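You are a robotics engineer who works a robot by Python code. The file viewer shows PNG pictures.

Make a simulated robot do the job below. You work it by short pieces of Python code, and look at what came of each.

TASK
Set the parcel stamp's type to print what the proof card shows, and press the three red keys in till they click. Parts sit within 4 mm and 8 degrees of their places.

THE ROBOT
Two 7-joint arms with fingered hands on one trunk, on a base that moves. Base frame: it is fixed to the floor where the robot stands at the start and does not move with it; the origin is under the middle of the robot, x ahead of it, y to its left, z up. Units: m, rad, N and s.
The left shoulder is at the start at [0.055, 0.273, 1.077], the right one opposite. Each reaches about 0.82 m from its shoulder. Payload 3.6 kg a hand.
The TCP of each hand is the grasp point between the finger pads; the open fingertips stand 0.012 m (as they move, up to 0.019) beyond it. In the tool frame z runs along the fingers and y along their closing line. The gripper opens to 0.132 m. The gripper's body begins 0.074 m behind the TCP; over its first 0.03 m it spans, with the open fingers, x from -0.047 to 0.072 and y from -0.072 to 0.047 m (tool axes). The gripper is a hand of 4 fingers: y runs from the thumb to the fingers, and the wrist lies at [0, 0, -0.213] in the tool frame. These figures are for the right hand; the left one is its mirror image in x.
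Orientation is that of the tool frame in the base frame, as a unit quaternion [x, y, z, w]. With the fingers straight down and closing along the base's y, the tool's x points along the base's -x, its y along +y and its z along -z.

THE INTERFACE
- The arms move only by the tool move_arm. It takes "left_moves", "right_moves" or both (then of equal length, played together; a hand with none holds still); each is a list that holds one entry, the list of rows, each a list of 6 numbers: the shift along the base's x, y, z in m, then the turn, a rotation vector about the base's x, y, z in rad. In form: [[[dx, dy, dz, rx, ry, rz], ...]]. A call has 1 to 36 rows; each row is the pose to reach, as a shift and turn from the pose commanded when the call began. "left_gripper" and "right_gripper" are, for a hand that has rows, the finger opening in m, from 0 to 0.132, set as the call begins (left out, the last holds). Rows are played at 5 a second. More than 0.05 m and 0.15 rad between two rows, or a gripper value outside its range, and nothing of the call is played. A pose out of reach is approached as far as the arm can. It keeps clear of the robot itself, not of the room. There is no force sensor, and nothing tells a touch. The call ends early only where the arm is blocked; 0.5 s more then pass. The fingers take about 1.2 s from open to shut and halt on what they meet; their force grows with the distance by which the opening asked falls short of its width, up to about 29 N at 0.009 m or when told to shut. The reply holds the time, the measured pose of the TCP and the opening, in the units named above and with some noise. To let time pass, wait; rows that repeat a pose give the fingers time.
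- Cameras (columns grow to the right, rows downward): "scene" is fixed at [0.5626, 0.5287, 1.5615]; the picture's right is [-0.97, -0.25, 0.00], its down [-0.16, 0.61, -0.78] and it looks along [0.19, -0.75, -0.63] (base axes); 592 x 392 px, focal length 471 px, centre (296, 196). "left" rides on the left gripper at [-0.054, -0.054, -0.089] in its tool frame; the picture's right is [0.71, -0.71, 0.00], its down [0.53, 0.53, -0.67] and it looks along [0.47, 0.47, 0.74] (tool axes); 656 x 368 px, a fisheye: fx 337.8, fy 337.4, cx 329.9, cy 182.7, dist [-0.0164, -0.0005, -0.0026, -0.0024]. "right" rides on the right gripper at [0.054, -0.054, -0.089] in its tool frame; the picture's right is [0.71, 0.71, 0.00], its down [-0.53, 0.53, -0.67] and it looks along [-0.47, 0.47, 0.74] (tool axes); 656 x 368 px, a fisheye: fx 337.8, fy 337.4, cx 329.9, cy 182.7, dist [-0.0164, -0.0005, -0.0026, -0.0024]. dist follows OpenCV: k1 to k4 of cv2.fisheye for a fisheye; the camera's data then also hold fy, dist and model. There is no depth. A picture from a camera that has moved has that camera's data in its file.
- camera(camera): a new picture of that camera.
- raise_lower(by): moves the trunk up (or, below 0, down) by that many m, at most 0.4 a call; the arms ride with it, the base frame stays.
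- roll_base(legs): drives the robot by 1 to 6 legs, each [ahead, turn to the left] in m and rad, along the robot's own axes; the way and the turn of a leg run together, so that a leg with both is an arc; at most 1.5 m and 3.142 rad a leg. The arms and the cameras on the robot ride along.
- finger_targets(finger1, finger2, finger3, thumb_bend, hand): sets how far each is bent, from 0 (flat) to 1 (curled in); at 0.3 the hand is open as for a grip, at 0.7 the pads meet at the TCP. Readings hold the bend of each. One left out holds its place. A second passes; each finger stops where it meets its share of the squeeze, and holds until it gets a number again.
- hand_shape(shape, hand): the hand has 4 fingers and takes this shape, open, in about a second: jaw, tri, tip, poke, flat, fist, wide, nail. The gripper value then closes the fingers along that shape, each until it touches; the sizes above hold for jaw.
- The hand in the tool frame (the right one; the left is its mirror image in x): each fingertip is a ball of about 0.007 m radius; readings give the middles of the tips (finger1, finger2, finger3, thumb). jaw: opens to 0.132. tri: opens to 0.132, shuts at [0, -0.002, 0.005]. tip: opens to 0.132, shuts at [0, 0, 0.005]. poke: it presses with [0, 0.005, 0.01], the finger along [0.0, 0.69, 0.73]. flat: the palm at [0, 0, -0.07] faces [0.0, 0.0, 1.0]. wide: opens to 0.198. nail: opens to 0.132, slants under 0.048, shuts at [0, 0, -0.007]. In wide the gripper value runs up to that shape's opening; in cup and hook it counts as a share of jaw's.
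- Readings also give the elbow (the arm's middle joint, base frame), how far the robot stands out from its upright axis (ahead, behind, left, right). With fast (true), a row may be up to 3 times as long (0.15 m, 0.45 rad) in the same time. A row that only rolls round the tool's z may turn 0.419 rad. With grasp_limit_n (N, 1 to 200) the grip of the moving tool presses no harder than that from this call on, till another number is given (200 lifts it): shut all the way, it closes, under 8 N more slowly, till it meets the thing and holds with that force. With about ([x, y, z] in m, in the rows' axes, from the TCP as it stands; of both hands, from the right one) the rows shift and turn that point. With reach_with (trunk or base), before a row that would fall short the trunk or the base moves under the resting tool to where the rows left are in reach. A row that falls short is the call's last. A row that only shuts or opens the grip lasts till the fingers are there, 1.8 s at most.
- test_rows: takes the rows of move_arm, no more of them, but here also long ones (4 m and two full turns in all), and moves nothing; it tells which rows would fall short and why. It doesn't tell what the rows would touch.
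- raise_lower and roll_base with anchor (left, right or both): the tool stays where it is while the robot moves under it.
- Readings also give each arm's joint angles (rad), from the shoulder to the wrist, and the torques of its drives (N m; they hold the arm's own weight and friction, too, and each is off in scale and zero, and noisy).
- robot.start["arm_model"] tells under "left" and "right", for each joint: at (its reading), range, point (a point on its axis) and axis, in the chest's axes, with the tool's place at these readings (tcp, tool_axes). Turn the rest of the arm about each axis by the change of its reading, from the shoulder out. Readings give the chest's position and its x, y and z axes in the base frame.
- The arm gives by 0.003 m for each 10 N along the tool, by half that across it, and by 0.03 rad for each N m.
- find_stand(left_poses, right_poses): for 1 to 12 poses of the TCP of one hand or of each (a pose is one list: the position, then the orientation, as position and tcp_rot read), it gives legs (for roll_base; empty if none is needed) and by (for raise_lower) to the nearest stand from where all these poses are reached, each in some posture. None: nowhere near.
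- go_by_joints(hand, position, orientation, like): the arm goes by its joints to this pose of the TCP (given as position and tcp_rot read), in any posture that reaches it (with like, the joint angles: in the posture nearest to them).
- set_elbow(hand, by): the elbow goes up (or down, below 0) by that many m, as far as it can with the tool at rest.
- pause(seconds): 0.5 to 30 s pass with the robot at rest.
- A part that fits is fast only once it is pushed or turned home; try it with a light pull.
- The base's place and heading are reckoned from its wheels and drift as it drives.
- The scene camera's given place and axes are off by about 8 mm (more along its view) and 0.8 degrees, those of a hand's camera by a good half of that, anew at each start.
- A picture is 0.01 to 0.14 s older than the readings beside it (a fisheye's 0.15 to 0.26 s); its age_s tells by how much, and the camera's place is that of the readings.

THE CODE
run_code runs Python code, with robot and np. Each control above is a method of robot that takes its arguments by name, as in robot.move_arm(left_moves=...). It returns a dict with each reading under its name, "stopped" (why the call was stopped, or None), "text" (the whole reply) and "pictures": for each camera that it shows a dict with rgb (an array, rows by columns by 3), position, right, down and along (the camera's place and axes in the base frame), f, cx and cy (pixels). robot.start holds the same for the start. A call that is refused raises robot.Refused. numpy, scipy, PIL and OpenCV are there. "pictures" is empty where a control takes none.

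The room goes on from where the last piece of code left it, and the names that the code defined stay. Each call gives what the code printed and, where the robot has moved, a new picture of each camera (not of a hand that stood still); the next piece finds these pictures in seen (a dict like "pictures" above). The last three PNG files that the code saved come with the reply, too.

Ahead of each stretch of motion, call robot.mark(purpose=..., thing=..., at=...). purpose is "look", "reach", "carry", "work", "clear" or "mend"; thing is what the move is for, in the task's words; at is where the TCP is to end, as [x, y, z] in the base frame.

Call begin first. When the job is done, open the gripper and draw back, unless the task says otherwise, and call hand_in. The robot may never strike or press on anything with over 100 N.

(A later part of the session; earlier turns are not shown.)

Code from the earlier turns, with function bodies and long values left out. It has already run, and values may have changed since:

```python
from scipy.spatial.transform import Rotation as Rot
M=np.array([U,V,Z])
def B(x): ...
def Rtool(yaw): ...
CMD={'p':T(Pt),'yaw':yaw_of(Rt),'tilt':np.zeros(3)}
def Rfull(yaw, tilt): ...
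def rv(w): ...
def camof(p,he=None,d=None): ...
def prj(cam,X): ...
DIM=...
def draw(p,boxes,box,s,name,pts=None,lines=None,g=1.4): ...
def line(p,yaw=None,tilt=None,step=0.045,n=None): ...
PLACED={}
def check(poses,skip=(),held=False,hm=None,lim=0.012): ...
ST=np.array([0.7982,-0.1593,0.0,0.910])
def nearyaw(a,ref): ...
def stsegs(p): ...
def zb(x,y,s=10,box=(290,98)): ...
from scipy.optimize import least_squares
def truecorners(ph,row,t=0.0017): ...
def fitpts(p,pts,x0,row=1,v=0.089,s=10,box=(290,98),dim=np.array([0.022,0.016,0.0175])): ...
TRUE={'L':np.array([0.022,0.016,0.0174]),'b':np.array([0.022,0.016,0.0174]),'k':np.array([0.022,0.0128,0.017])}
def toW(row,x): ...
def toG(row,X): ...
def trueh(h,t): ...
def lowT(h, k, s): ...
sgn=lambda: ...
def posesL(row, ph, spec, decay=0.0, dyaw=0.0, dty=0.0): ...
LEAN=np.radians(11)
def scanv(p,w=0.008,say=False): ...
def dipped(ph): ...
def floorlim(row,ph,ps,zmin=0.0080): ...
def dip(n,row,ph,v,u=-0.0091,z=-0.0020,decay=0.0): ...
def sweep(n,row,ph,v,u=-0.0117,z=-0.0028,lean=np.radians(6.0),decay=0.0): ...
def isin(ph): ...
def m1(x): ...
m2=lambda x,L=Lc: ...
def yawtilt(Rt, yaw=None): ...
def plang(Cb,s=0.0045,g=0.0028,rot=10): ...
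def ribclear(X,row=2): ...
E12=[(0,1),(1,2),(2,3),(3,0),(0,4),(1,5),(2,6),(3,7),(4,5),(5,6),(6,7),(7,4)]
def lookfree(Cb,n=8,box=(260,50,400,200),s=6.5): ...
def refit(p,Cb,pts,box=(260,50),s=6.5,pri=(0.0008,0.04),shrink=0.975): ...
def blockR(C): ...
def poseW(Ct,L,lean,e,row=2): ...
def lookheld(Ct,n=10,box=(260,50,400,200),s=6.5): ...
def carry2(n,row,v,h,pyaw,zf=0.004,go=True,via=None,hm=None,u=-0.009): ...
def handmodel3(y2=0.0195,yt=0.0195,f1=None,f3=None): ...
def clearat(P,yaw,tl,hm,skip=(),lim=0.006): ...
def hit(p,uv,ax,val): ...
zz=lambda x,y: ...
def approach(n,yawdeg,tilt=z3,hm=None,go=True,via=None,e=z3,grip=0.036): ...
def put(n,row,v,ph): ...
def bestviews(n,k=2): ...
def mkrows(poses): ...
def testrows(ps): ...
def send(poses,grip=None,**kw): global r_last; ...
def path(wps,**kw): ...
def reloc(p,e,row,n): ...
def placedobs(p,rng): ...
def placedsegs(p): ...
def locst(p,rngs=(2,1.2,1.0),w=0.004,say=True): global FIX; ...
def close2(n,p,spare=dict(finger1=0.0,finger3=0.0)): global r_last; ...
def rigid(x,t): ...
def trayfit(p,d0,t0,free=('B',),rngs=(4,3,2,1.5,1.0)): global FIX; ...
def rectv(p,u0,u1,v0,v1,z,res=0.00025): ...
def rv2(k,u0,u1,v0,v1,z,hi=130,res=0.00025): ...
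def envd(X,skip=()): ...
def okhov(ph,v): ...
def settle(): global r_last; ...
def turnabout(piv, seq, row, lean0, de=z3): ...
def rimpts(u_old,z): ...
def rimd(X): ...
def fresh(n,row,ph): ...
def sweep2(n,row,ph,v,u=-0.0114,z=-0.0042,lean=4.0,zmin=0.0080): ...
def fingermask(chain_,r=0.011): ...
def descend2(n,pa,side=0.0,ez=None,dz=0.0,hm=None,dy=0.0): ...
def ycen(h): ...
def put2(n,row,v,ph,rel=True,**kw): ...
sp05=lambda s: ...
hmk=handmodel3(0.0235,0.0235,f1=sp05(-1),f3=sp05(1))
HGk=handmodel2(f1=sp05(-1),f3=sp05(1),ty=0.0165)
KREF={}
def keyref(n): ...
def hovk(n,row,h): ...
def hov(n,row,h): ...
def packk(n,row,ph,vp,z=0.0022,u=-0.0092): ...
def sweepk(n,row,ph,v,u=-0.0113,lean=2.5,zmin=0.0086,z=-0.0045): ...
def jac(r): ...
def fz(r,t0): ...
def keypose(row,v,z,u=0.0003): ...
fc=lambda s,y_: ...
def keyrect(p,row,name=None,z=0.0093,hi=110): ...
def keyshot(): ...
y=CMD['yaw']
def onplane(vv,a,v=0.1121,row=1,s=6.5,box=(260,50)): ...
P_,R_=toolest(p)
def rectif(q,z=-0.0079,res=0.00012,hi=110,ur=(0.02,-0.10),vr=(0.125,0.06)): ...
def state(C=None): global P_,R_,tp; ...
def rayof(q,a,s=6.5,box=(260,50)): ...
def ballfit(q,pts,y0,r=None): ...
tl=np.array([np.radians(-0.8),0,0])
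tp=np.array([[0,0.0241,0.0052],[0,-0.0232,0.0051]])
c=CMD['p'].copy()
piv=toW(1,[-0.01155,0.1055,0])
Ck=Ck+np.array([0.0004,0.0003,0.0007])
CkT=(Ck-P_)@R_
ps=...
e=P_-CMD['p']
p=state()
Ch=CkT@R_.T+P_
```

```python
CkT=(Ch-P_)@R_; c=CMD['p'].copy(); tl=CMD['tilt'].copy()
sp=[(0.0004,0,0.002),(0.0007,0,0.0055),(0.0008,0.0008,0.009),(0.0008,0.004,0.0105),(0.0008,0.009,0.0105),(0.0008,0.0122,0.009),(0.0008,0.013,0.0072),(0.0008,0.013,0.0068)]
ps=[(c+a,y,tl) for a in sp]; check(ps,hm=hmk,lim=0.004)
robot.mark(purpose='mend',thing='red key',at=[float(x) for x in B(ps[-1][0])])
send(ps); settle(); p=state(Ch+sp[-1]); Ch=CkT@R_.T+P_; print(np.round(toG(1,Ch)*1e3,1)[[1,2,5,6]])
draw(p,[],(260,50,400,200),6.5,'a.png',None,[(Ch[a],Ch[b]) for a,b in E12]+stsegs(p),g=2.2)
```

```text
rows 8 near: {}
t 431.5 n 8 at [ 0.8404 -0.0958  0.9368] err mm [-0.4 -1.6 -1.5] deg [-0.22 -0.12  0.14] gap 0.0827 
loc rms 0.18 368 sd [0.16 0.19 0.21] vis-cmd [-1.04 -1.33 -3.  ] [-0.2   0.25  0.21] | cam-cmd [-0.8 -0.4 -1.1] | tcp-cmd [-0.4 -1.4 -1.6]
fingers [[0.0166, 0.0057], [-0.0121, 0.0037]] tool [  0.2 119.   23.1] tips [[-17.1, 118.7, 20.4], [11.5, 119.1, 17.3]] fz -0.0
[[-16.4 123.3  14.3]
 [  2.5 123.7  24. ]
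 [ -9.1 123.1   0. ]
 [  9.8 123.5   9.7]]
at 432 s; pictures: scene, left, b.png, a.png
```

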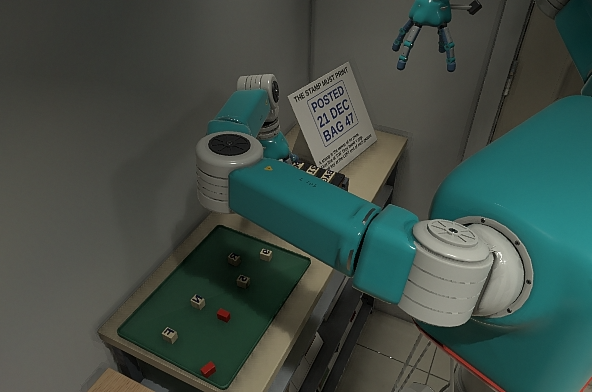

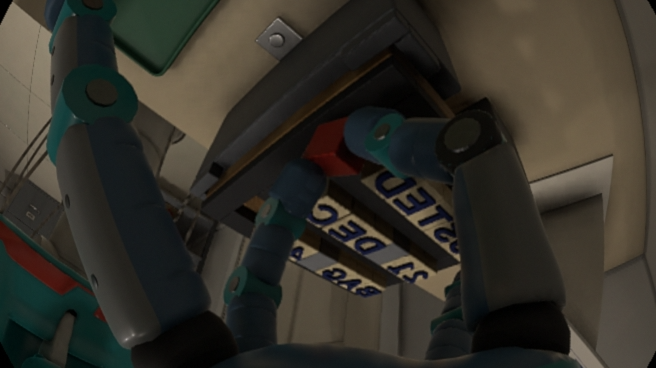

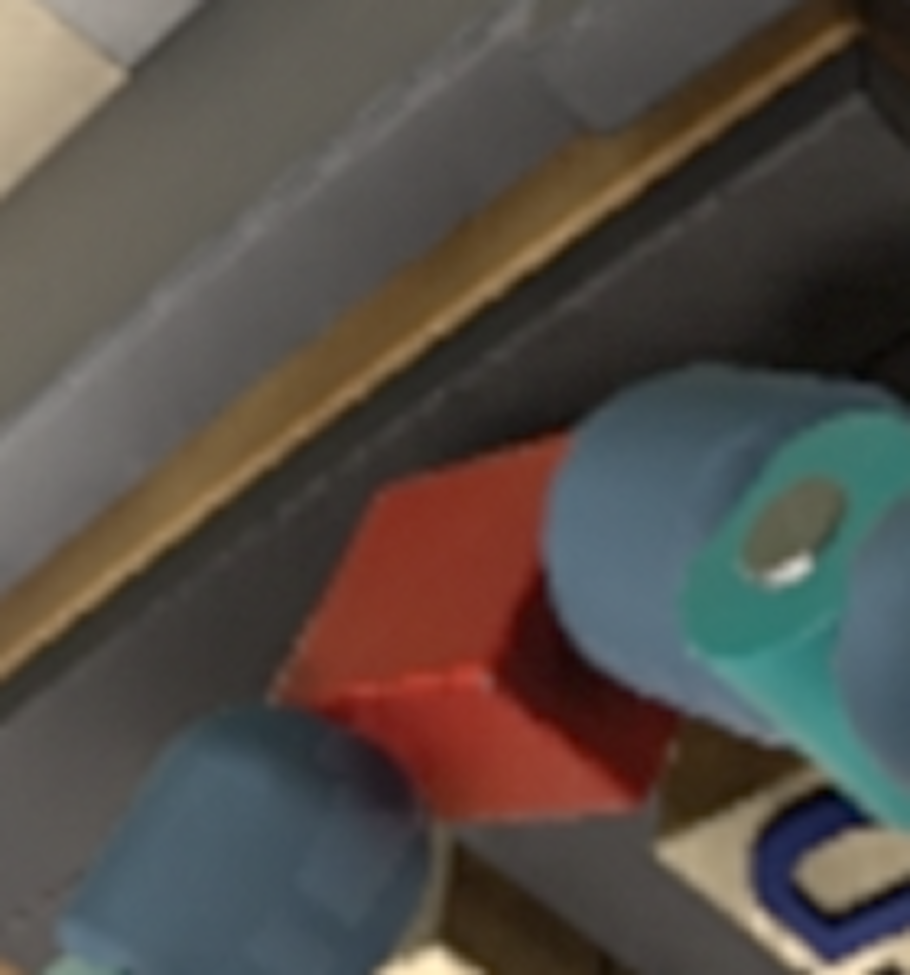

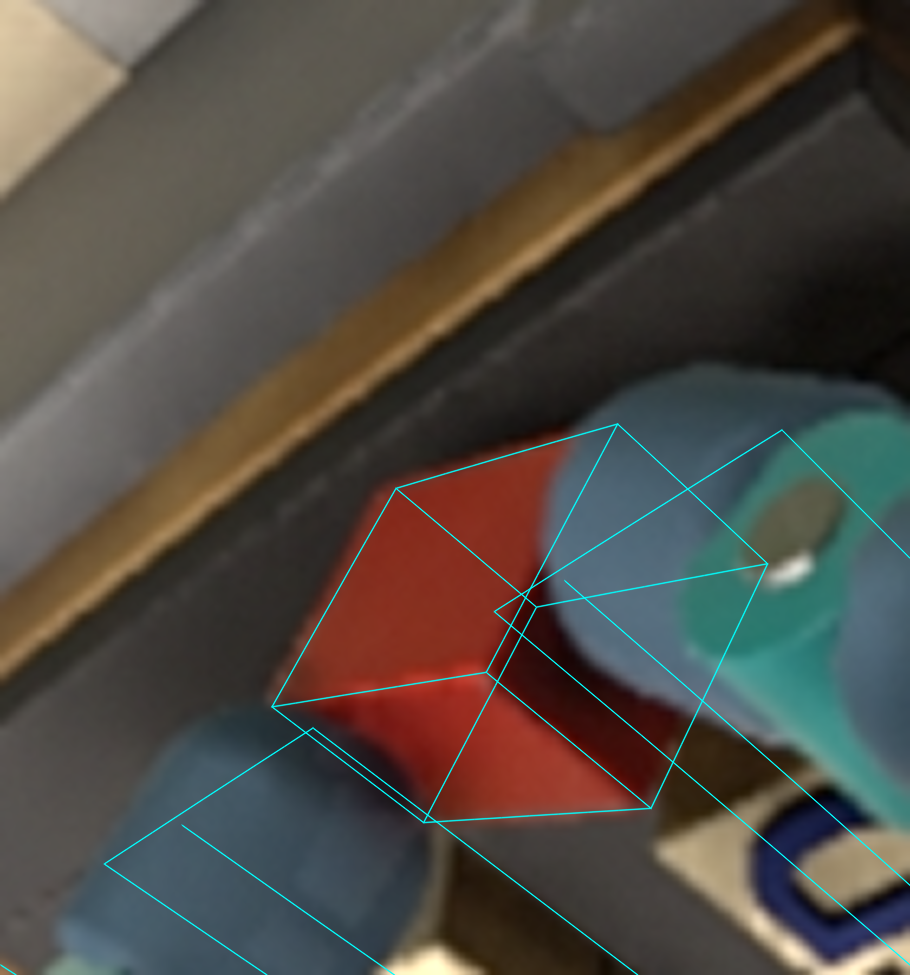

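```python
c=CMD['p'].copy(); send([(c+[0,-0.0002,-0.0012],y,tl),(c+[0,-0.0003,-0.002],y,tl)])
r_last=robot.finger_targets(hand='left',finger2=0.602,thumb_bend=0.604)
Ck=np.array([toW(1,[-0.009+0.0213*i,0.118+0.0061*j,0.016*k]) for k in (1,0) for i,j in ((0,-1),(0,1),(1,1),(1,-1))])
p=state()
```

```text
t 432.6 n 2 at [ 0.8401 -0.0964  0.9356] err mm [-0.7 -1.8 -0.7] deg [-0.22 -0.12  0.14] gap 0.0826 
loc rms 0.2 389 sd [0.16 0.19 0.22] vis-cmd [-1.32 -0.93 -2.66] [-0.22  0.24  0.25] | cam-cmd [-0.8 -0.5  0.2] | tcp-cmd [-0.7  0.4 -3.5]
fingers [[0.0243, 0.0048], [-0.0234, 0.0053]] tool [ -0.1 119.1  21.4] tips [[-24.8, 118.6, 20.9], [22.1, 118.7, 12.1]] fz -0.3
at 434 s; pictures: scene, a.png, b.png
```

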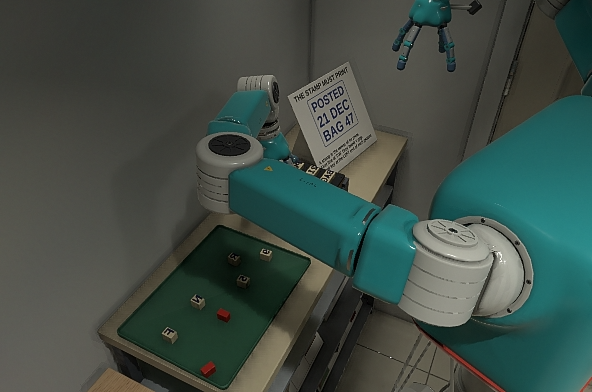

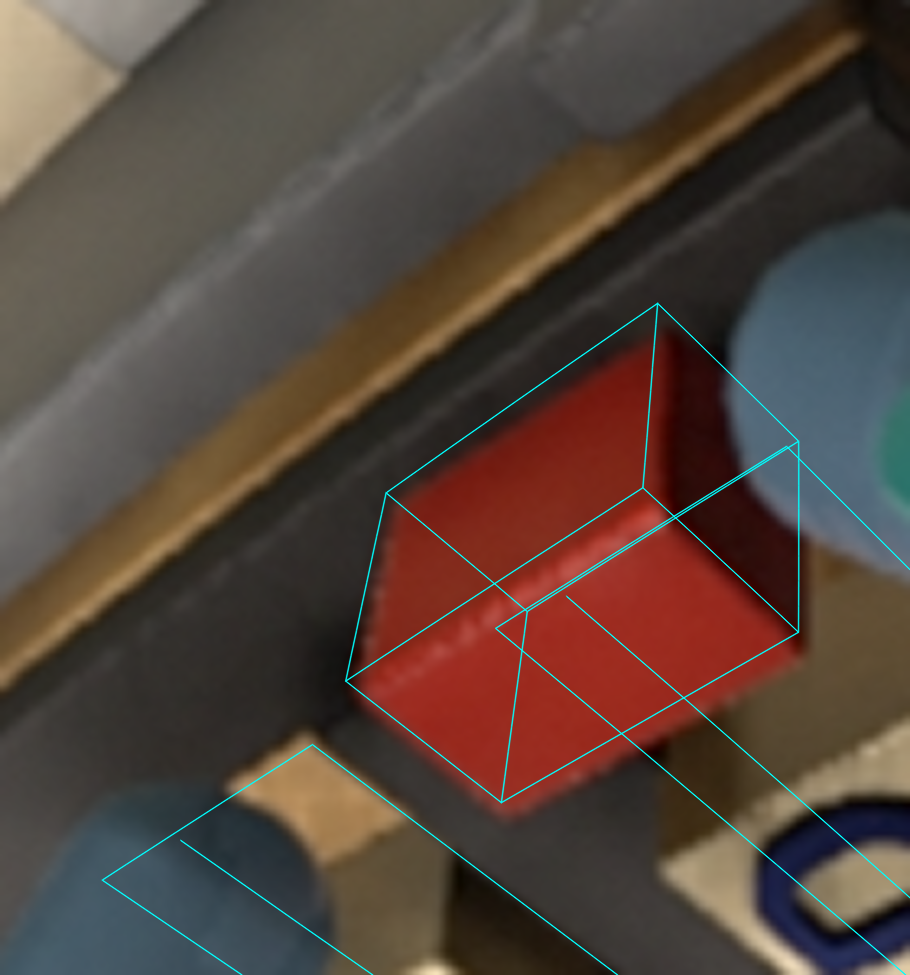

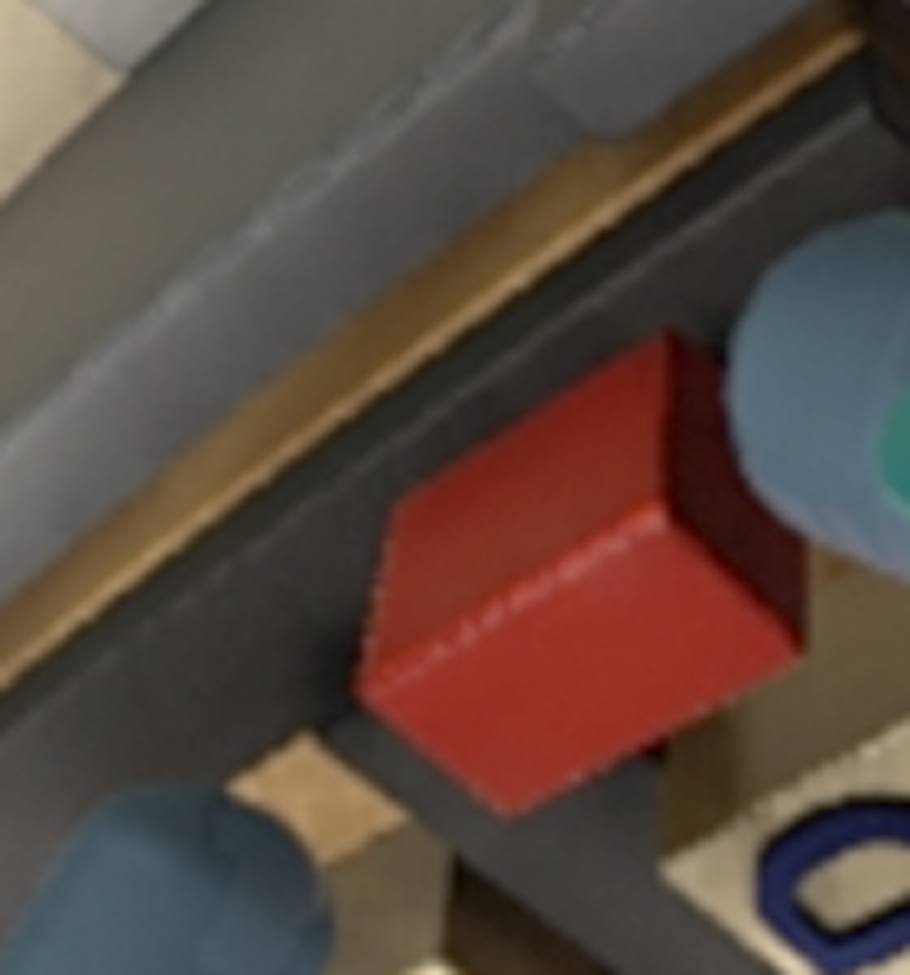

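```python
Lb=np.array([[-.5,-.5,1],[-.5,.5,1],[.5,.5,1],[.5,-.5,1],[-.5,-.5,0],[-.5,.5,0],[.5,.5,0],[.5,-.5,0]])
def fitflat(q,pts,x0,row=1,dim=None,z=0.0,s=6.5,box=(260,50)):
    cam=camof(q); idx=list(pts); obs=np.array([zb(*pts[i],s=s,box=box) for i in idx])
    def bf(x):
        d=np.array(x[3:6])*1e-3 if dim is None else dim
        return (Lb*d)@rv(np.array([0,0,np.radians(x[2])+ST[2]])).T+toW(row,[x[0]*1e-3,x[1]*1e-3,z])
    f=least_squares(lambda x:(prj(cam,bf(x)[idx])-obs).ravel(),np.array(list(x0)+([21.5,12.4,16.3] if dim is None else [])))
    print('u,v,yaw,dims',np.round(f.x,2),'res',np.round(f.fun,2)); return bf(f.x),f.x
Ck,xk=fitflat(p,{0:(510,823),1:(352,692),2:(662,503),3:(808,655),5:(395,502),6:(670,327)},[1.5,117,0])
draw(p,[],(200,20,480,280),3.6,'a.png',None,[(Ck[a],Ck[b]) for a,b in E12]+stsegs(p)+list(placedsegs(p)),g=2.2)
```

```text
u,v,yaw,dims [  1.16 116.55  -1.39  21.37  12.61  15.85] res [-0.14 -0.8   0.26 -0.09 -0.55  0.64  0.58  0.24 -0.34  0.45  0.21 -0.53]
at 434 s; pictures: a.png
```

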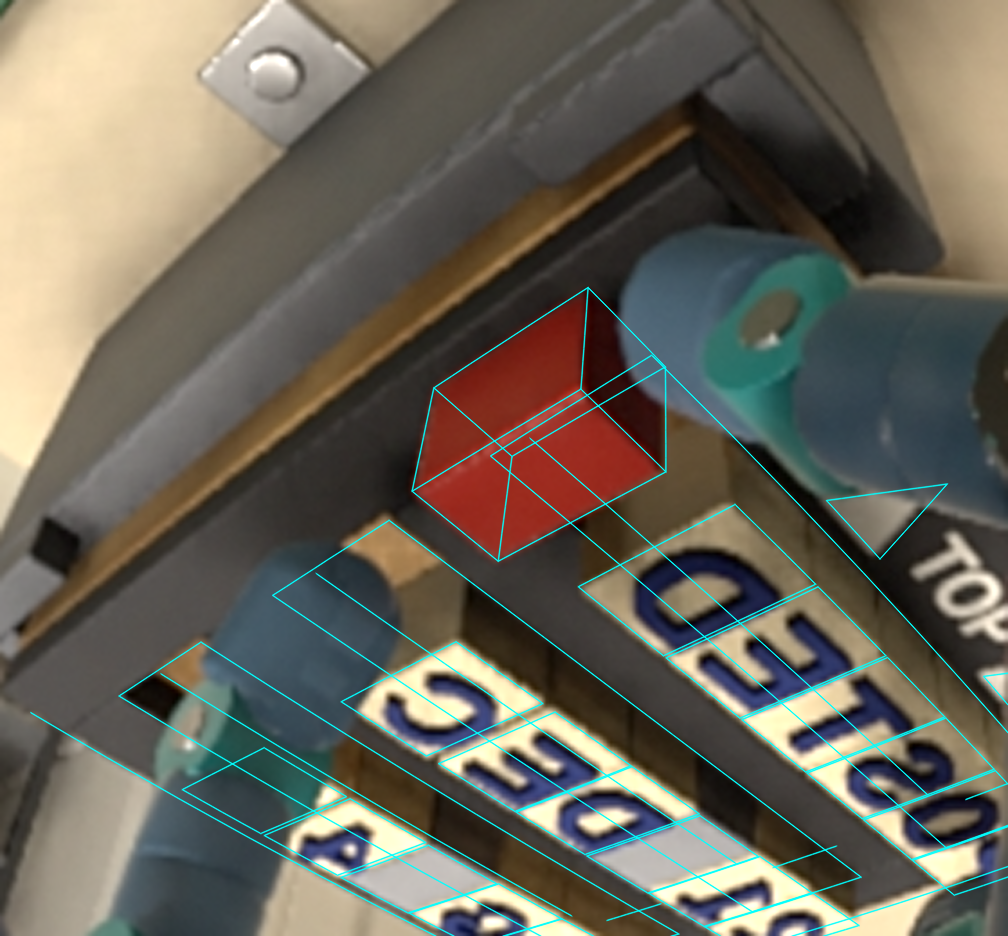

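```python
DIM['k']=np.array([0.0214,0.0125,0.0160]); TRUE['k']=np.array([0.022,0.0129,0.0163])
y=np.pi+ST[2]-np.radians(1.0); tl=np.zeros(3); ee=np.array([-0.0008,-0.0008,-0.0015]); tg=toW(1,[0.0017,0.1167,0.0182])
robot.mark(purpose='mend',thing='red key',at=[float(x) for x in B(tg)])
ps=line(tg-ee,y,tl,n=4); send(ps); settle(); p=state()
```

```text
t 435.0 n 4 at [ 0.8421 -0.0975  0.9312] err mm [ 0.  -0.5 -0.7] deg [ 0.06  0.25 -0.14] gap 0.0848 
loc rms 0.18 453 sd [0.13 0.16 0.19] vis-cmd [ 0.22 -1.28 -1.77] [-0.09  0.53 -0.03] | cam-cmd [ 0.1 -1.4 -2. ] | tcp-cmd [-0.1 -0.6 -0.9]
fingers [[0.0243, 0.0048], [-0.0234, 0.0053]] tool [  2.7 116.2  17.9] tips [[-21.6, 116.3, 13.4], [26.1, 115.4, 12.4]] fz 0.3
at 435 s; pictures: scene, left, a.png, b.png
```

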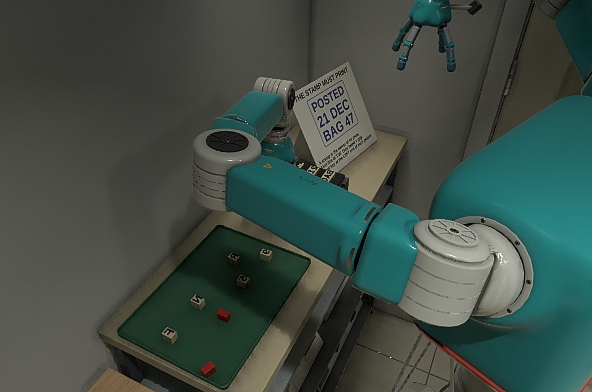

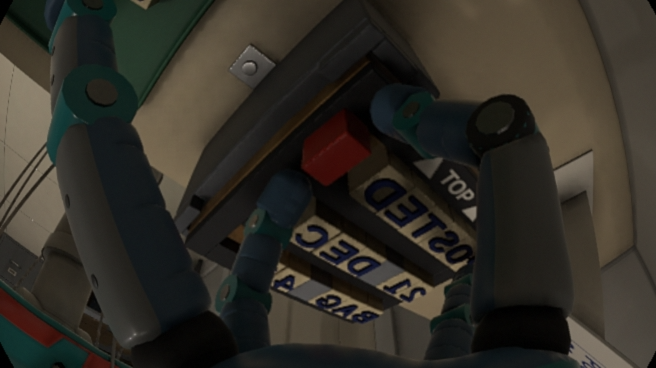

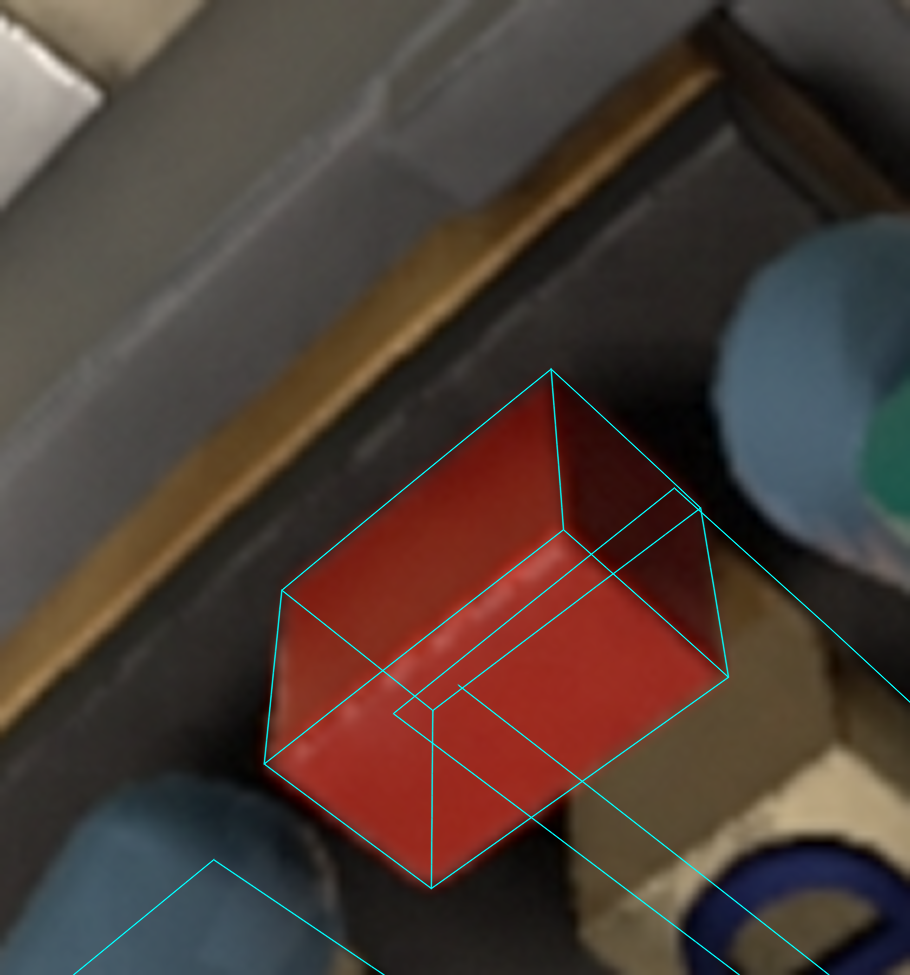

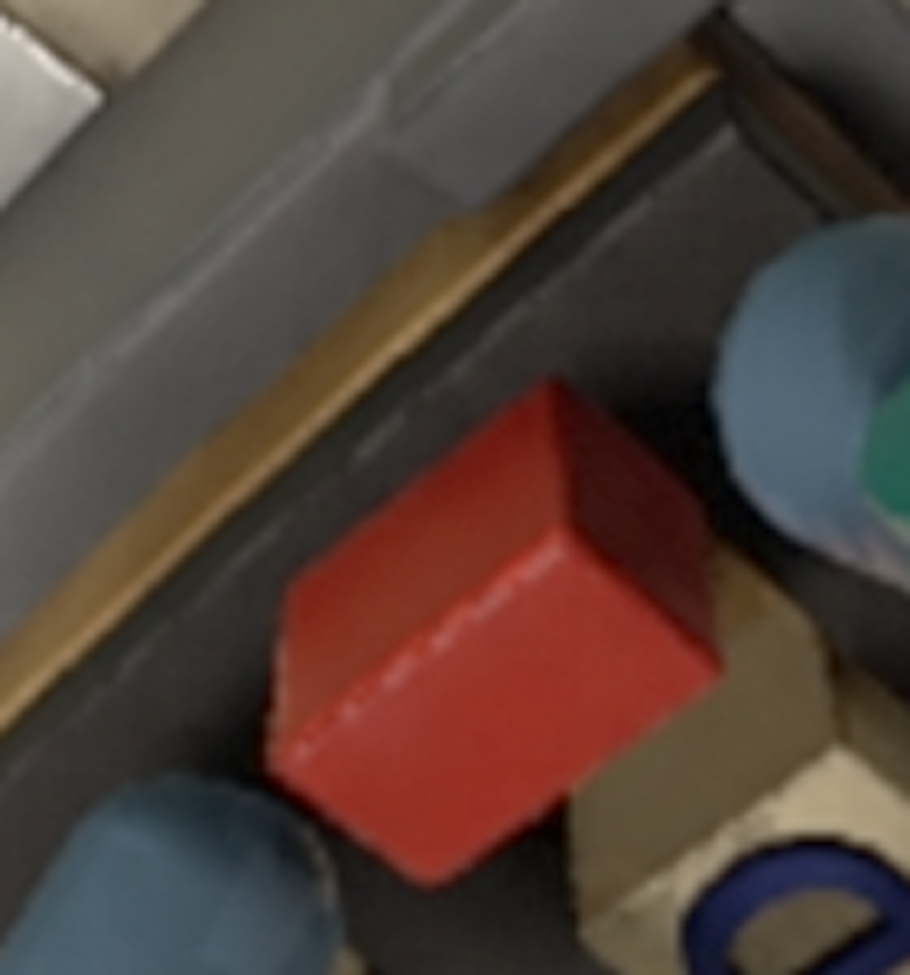

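```python
r_last=robot.finger_targets(hand='left',finger2=0.654,thumb_bend=0.658); p=state()
top=R_.T@(toW(1,[xk[0]*1e-3,xk[1]*1e-3,0.016])-P_); Rb=R_.T@M@Rtool(nearyaw(np.radians(xk[2])+ST[2],CMD['yaw'])); h=np.r_[top,Rot.from_matrix(Rb).as_rotvec()]
print(np.round(h[:3]*1e3,2),np.degrees(h[3:]))
```

```text
loc rms 0.18 452 sd [0.13 0.16 0.19] vis-cmd [-0.21 -1.34 -1.24] [ 0.01  0.59 -0.13] | cam-cmd [ 0.8 -1.1  0.7] | tcp-cmd [-0.5 -0.5 -0.4]
fingers [[0.0154, 0.0063], [-0.0148, 0.0058]] tool [  2.3 116.2  18.5] tips [[-13.2, 116.9, 12.3], [17.0, 115.6, 12.5]] fz 0.4
[-0.37  1.12  2.47] [ 0.5894 -0.004   0.2596]
at 437 s; pictures: scene, a.png, b.png
```

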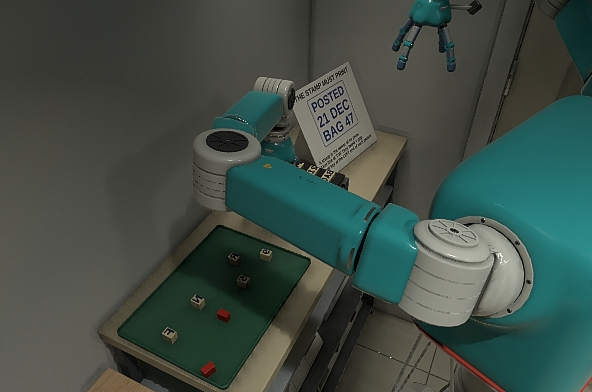

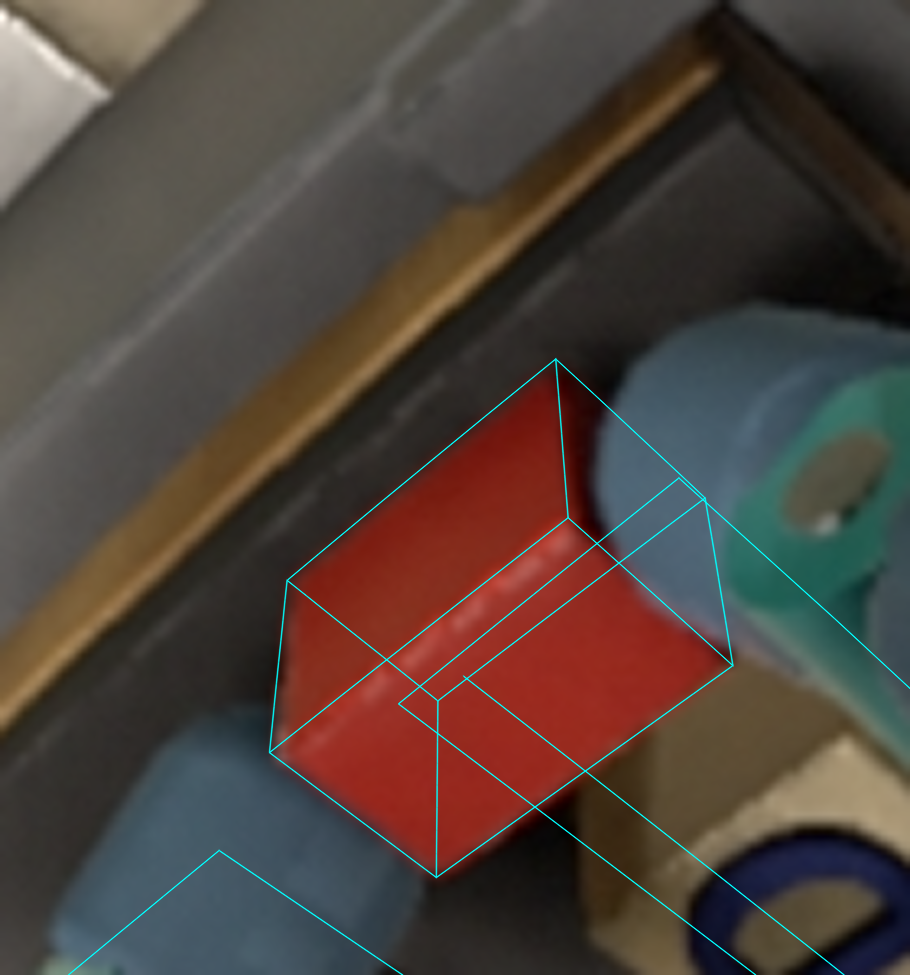

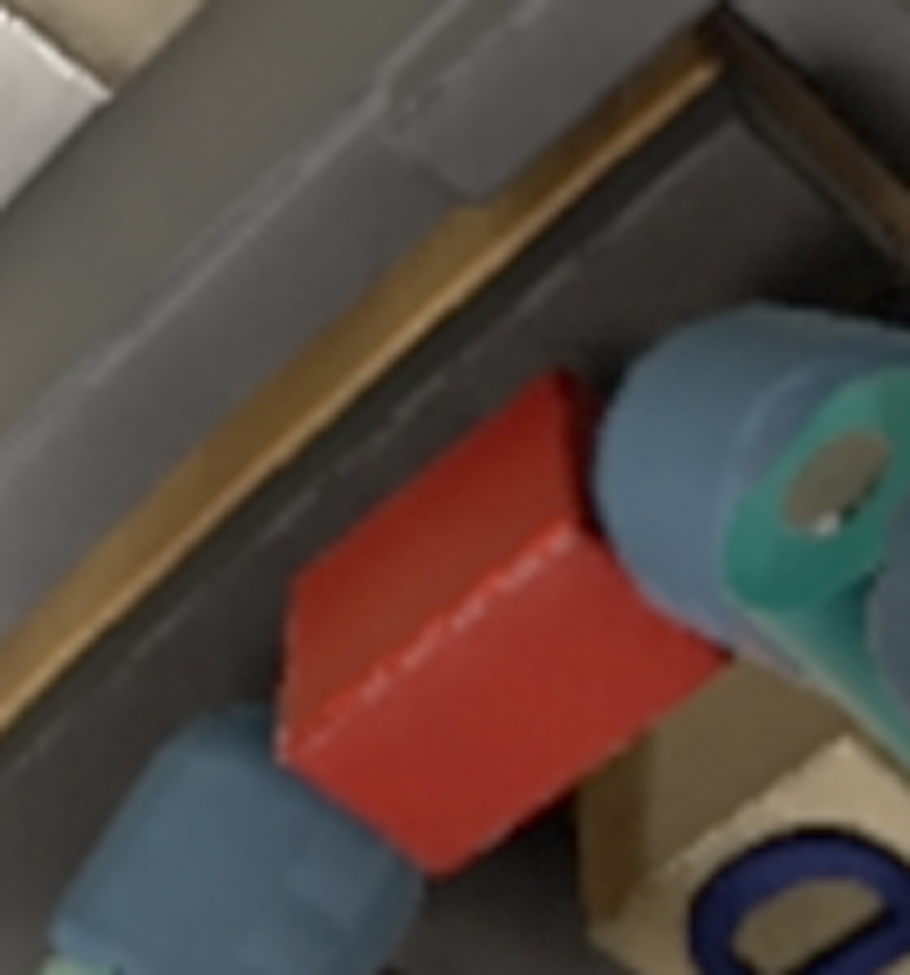

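```python
n='k1'; row=1; KREF[n]=h+np.array([0,0,0.0018,0,0,0]); PLACED.pop(n,None)
ph=hov(n,row,h); print('true',np.round(ph['ht'][:3]*1e3,2))
dl=LEAN+np.arcsin(ph['ax'][0]); L=ph['L']
sp=[(L[0],L[1],0.003,0.1*dl),(L[0]+0.0002,L[1]-0.002,0.008,0.4*dl),(-0.0092,0.110,0.0095,0.75*dl),(-0.0091,0.1066,0.007,dl),(-0.009,0.1056,0.004,dl),(-0.009,0.1054,0.0028,dl)]
ps=posesL(row,ph,sp,0.6,-ph['yw']*0.8); check(ps,hm=HGk,lim=0.004)
robot.mark(purpose='mend',thing='red key',at=[float(x) for x in B(ps[-1][0])])
send(ps); settle(); ph=hov(n,row,ph['h'])
```

```text
in hand mm [0.76 1.88 4.06] deg [ 1.19 -0.77  0.12] sd [0.3  0.28 0.45 0.77 0.51 0.39] rms 0.17 69
loc rms 0.18 452 sd [0.13 0.16 0.19] vis-cmd [-0.21 -1.33 -1.25] [ 0.01  0.59 -0.13] | cam-cmd [ 0.8 -1.1  0.7] | tcp-cmd [-0.5 -0.5 -0.4]
foot u,v,z mm [  0.52 115.67  -1.58] yaw -1.26 lean u,v [-0.61 -0.75]
t [1.6 2.8] near edge [ -9.43 117.01   0.07] far edge [ 12.56 116.52   0.3 ] tips u,z [-13.2  12.3  17.   12.5] tq [16.9  5.5  5.8 -0.3 -0. ]
  Db u,v,z [ 0.   89.27 -7.75] yaw 1.6 sd [0.42 0.51 0.66] rms 0.27 34
true [-0.36  0.88  1.98]
rows 6 near: {'@Db': ('f2', 5, 3.1)}
t 438.1 n 6 at [ 0.8365 -0.1091  0.9333] err mm [-2.3 -0.3 -1.6] deg [-0.11 -0.06  0.1 ] gap 0.0832 
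in hand mm [0.92 1.93 3.9 ] deg [ 0.59 -1.17  0.2 ] sd [0.31 0.29 0.48 0.84 0.54 0.41] rms 0.15 64
loc rms 0.21 475 sd [0.08 0.1  0.16] vis-cmd [-0.61 -1.43 -0.56] [-0.2   0.19  0.  ] | cam-cmd [-0.2 -1.2  0.6] | tcp-cmd [-2.3 -0.1 -1.7]
foot u,v,z mm [  0.5  103.6    2.26] yaw -0.16 lean u,v [-10.72  -0.97]
t [1.4 2.9] near edge [ -9.65 104.73   2.07] far edge [ 11.96 104.67   6.19] tips u,z [-15.3  13.2  14.3  19.1] tq [17.   6.2  6.1 -0.5 -0.1]
  Eb u,v,z [ 0.45 72.78 -6.89] yaw 0.1 sd [0.35 0.71 0.94] rms 0.23 26
at 439 s; pictures: scene, left, a.png
```

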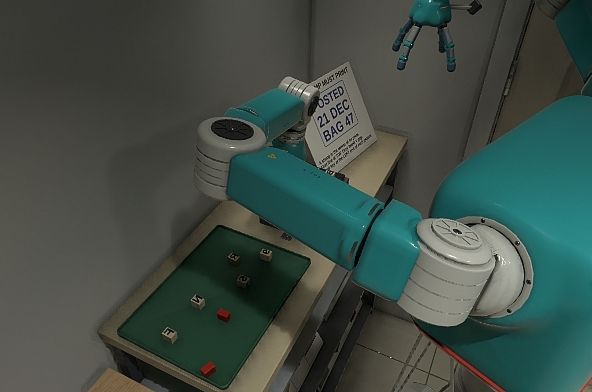

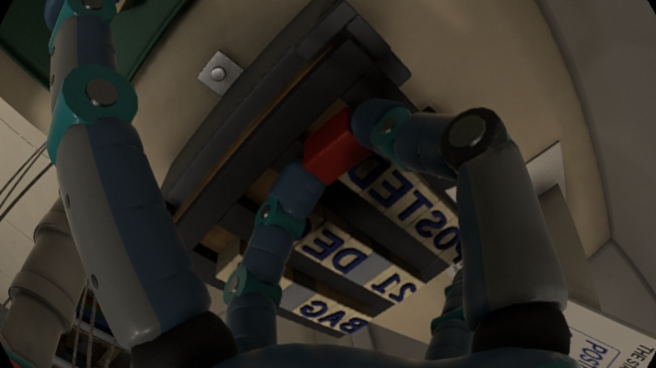

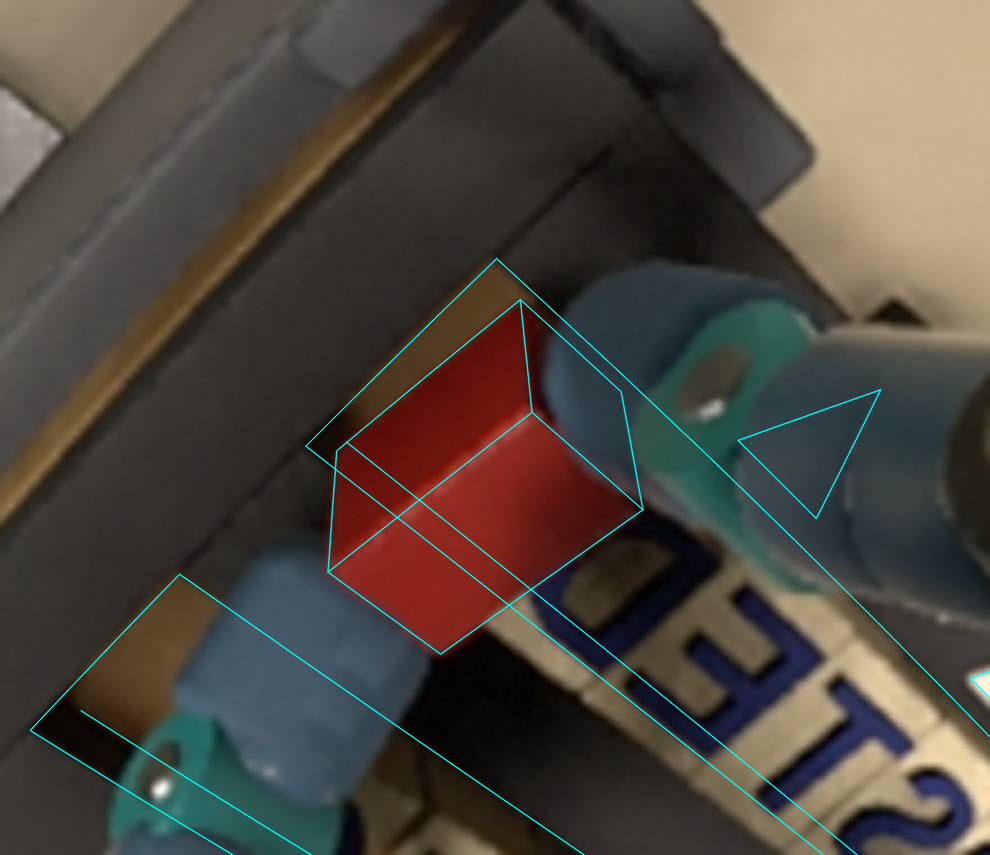

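```python
send(floorlim(row,ph,posesL(row,ph,[(-0.0092,0.1047,-0.0006,-0.01),(-0.0092,0.1047,-0.0019,-0.02),(-0.0093,0.1047,-0.0021,-0.025)],0.0,0),0.0086)); ph=hov(n,row,ph['h']); ph=fresh(n,row,ph)
```

```text
t 439.6 n 3 at [ 0.8383 -0.1096  0.9292] err mm [-1.3 -0.7 -1.4] deg [-0.01 -0.1   0.2 ] gap 0.0832 
in hand mm [0.88 1.92 3.86] deg [ 0.83 -1.02 -0.  ] sd [0.32 0.31 0.49 0.83 0.56 0.41] rms 0.18 65
loc rms 0.2 457 sd [0.09 0.13 0.18] vis-cmd [-0.74 -1.09 -1.24] [-0.24  0.12  0.17] | cam-cmd [-0.1 -1.7 -0.8] | tcp-cmd [-1.3 -0.7 -1.4]
foot u,v,z mm [  0.8  103.88  -2.78] yaw 0.21 lean u,v [-9.61 -0.82]
t [1.4 2.9] near edge [ -9.35 104.93  -2.81] far edge [ 12.34 105.01   0.88] tips u,z [-14.8   8.5  14.9  13.6] tq [16.1  5.7  6.   0.2 -0.2]
  Eb u,v,z [-0.28 71.78 -8.72] yaw -0.1 sd [0.18 0.39 0.47] rms 0.35 34
  Db u,v,z [-0.04 89.18 -7.69] yaw 0.1 sd [0.45 0.83 1.06] rms 0.09 13
at 440 s; pictures: scene, left, a.png
```

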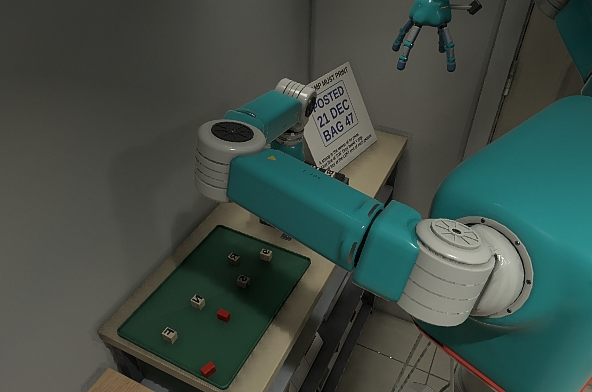

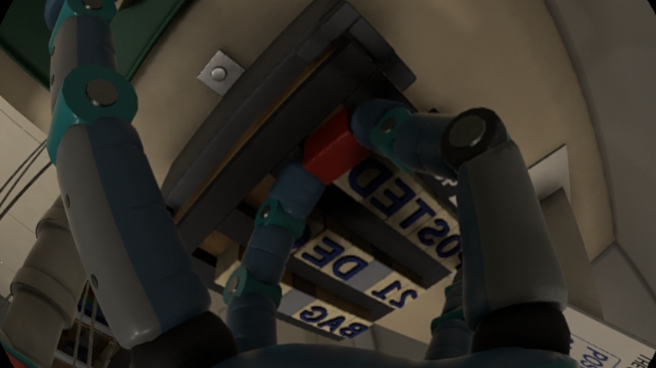

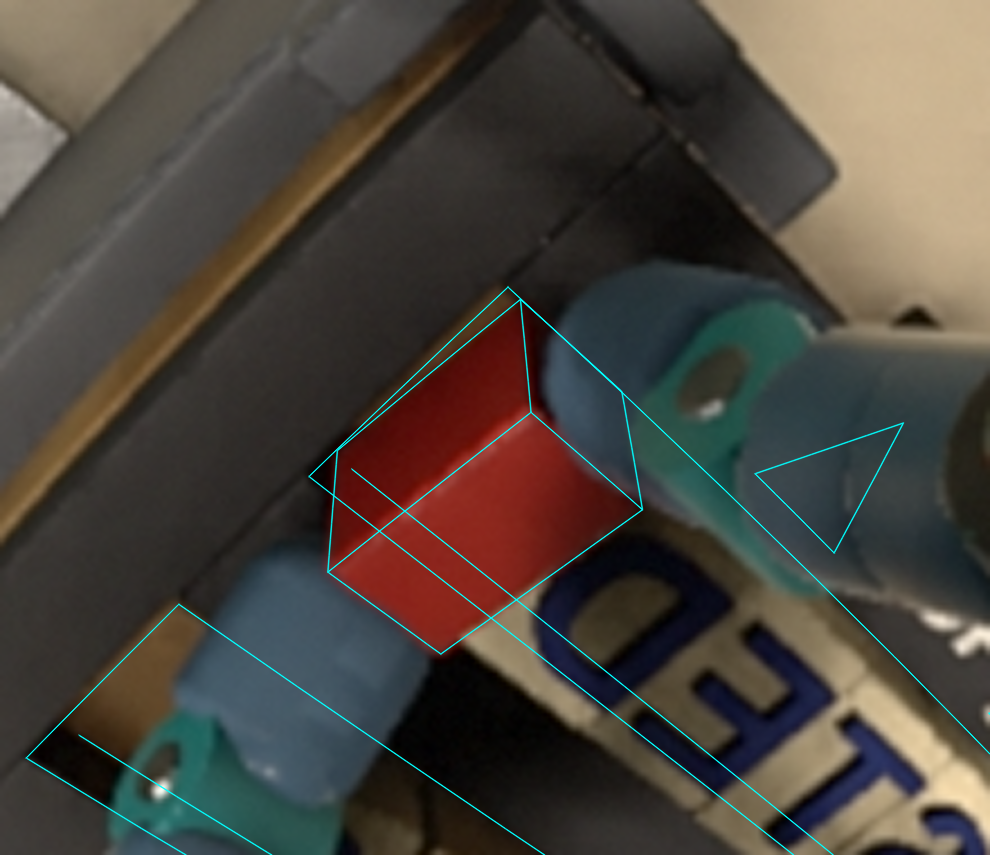

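```python
ph=sweepk(n,row,ph,0.1048,u=-0.0112,lean=2.0,zmin=0.0084,z=-0.0042)
```

```text
t 441.3 n 6 at [ 0.8396 -0.1103  0.9274] err mm [-1.  -1.3 -1.1] deg [-0.05  0.15  0.18] gap 0.0833 
in hand mm [0.97 1.96 4.1 ] deg [ 0.56 -0.72 -0.25] sd [0.28 0.27 0.44 0.88 0.45 0.42] rms 0.22 65
loc rms 0.18 448 sd [0.11 0.11 0.15] vis-cmd [-1.33 -1.61 -1.27] [-0.08  0.54  0.  ] | cam-cmd [ 0.1 -1.3  0. ] | tcp-cmd [-1.1 -1.3 -1.1]
foot u,v,z mm [ -1.78 103.05  -5.13] yaw 0.15 lean u,v [-1.32 -0.63]
t [1.6 3. ] near edge [-11.75 104.19  -3.5 ] far edge [ 10.24 104.25  -2.99] tips u,z [-15.6   8.5  14.6   9.4] tq [17.4  5.2  5.9 -0.   0. ]
  Eb u,v,z [ 0.21 72.46 -7.66] yaw 1.2 sd [0.34 0.51 0.58] rms 0.15 33
  Db u,v,z [-0.03 89.31 -7.73] yaw 0.4 sd [0.51 0.71 0.84] rms 0.07 14
face -11.83 IN
at 442 s; pictures: scene, left, a.png
```

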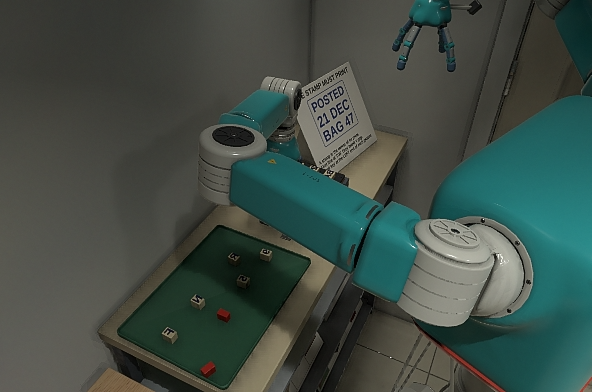

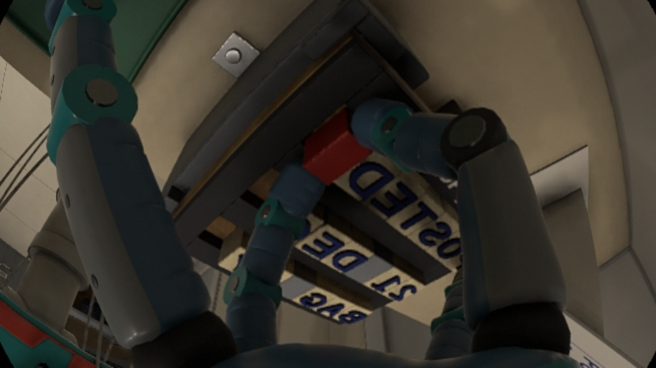

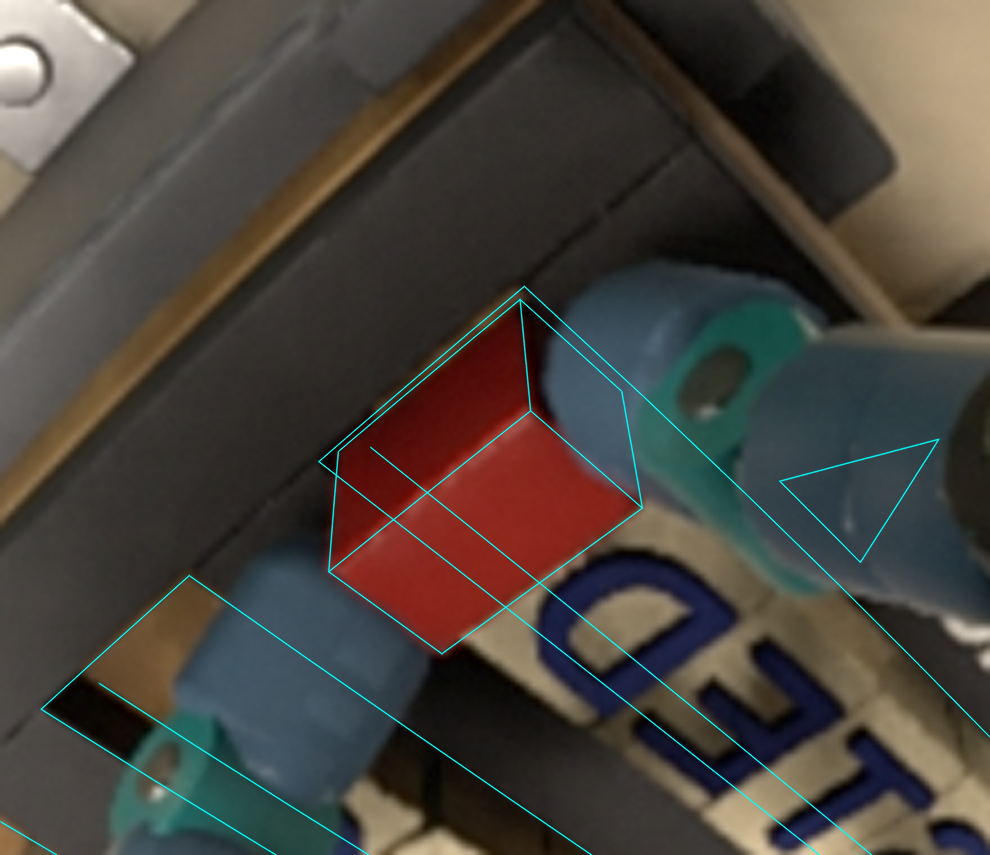

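```python
c=CMD['p'].copy(); y=CMD['yaw']; tl=CMD['tilt'].copy()
send([(c+[0.0006,0.0008,-0.0007],y,tl),(c+[0.0008,0.001,-0.001],y,tl)])
robot.mark(purpose='clear',thing='red key',at=[float(x) for x in B(CMD['p']+[0,0,0.014])])
r_last=robot.finger_targets(hand='left',finger2=0.620,thumb_bend=0.623)
def seatC(row,v,top=0.0081,u=0.0): return np.array([toW(row,[u+0.0214*i,v+0.0125*j,top-0.016*(1-k)]) for i,j,k in Lb])
Ck=seatC(1,0.1047); p=state(); pa1=p
```

```text
t 442.5 n 2 at [ 0.8407 -0.1085  0.9265] err mm [-0.7 -0.4 -1. ] deg [-0.05  0.15  0.18] gap 0.0832 
loc rms 0.2 454 sd [0.11 0.12 0.16] vis-cmd [-1.27 -1.28 -2.36] [-0.14  0.46  0.06] | cam-cmd [-1.2 -1.6 -0.6] | tcp-cmd [-0.5 -0.4 -0.9]
fingers [[0.0215, 0.0053], [-0.0197, 0.0054]] tool [  0.6 105.2  12.9] tips [[-20.8, 105.2, 7.3], [20.4, 105.7, 7.8]] fz -0.1
at 444 s; pictures: scene, a.png, b.png
```

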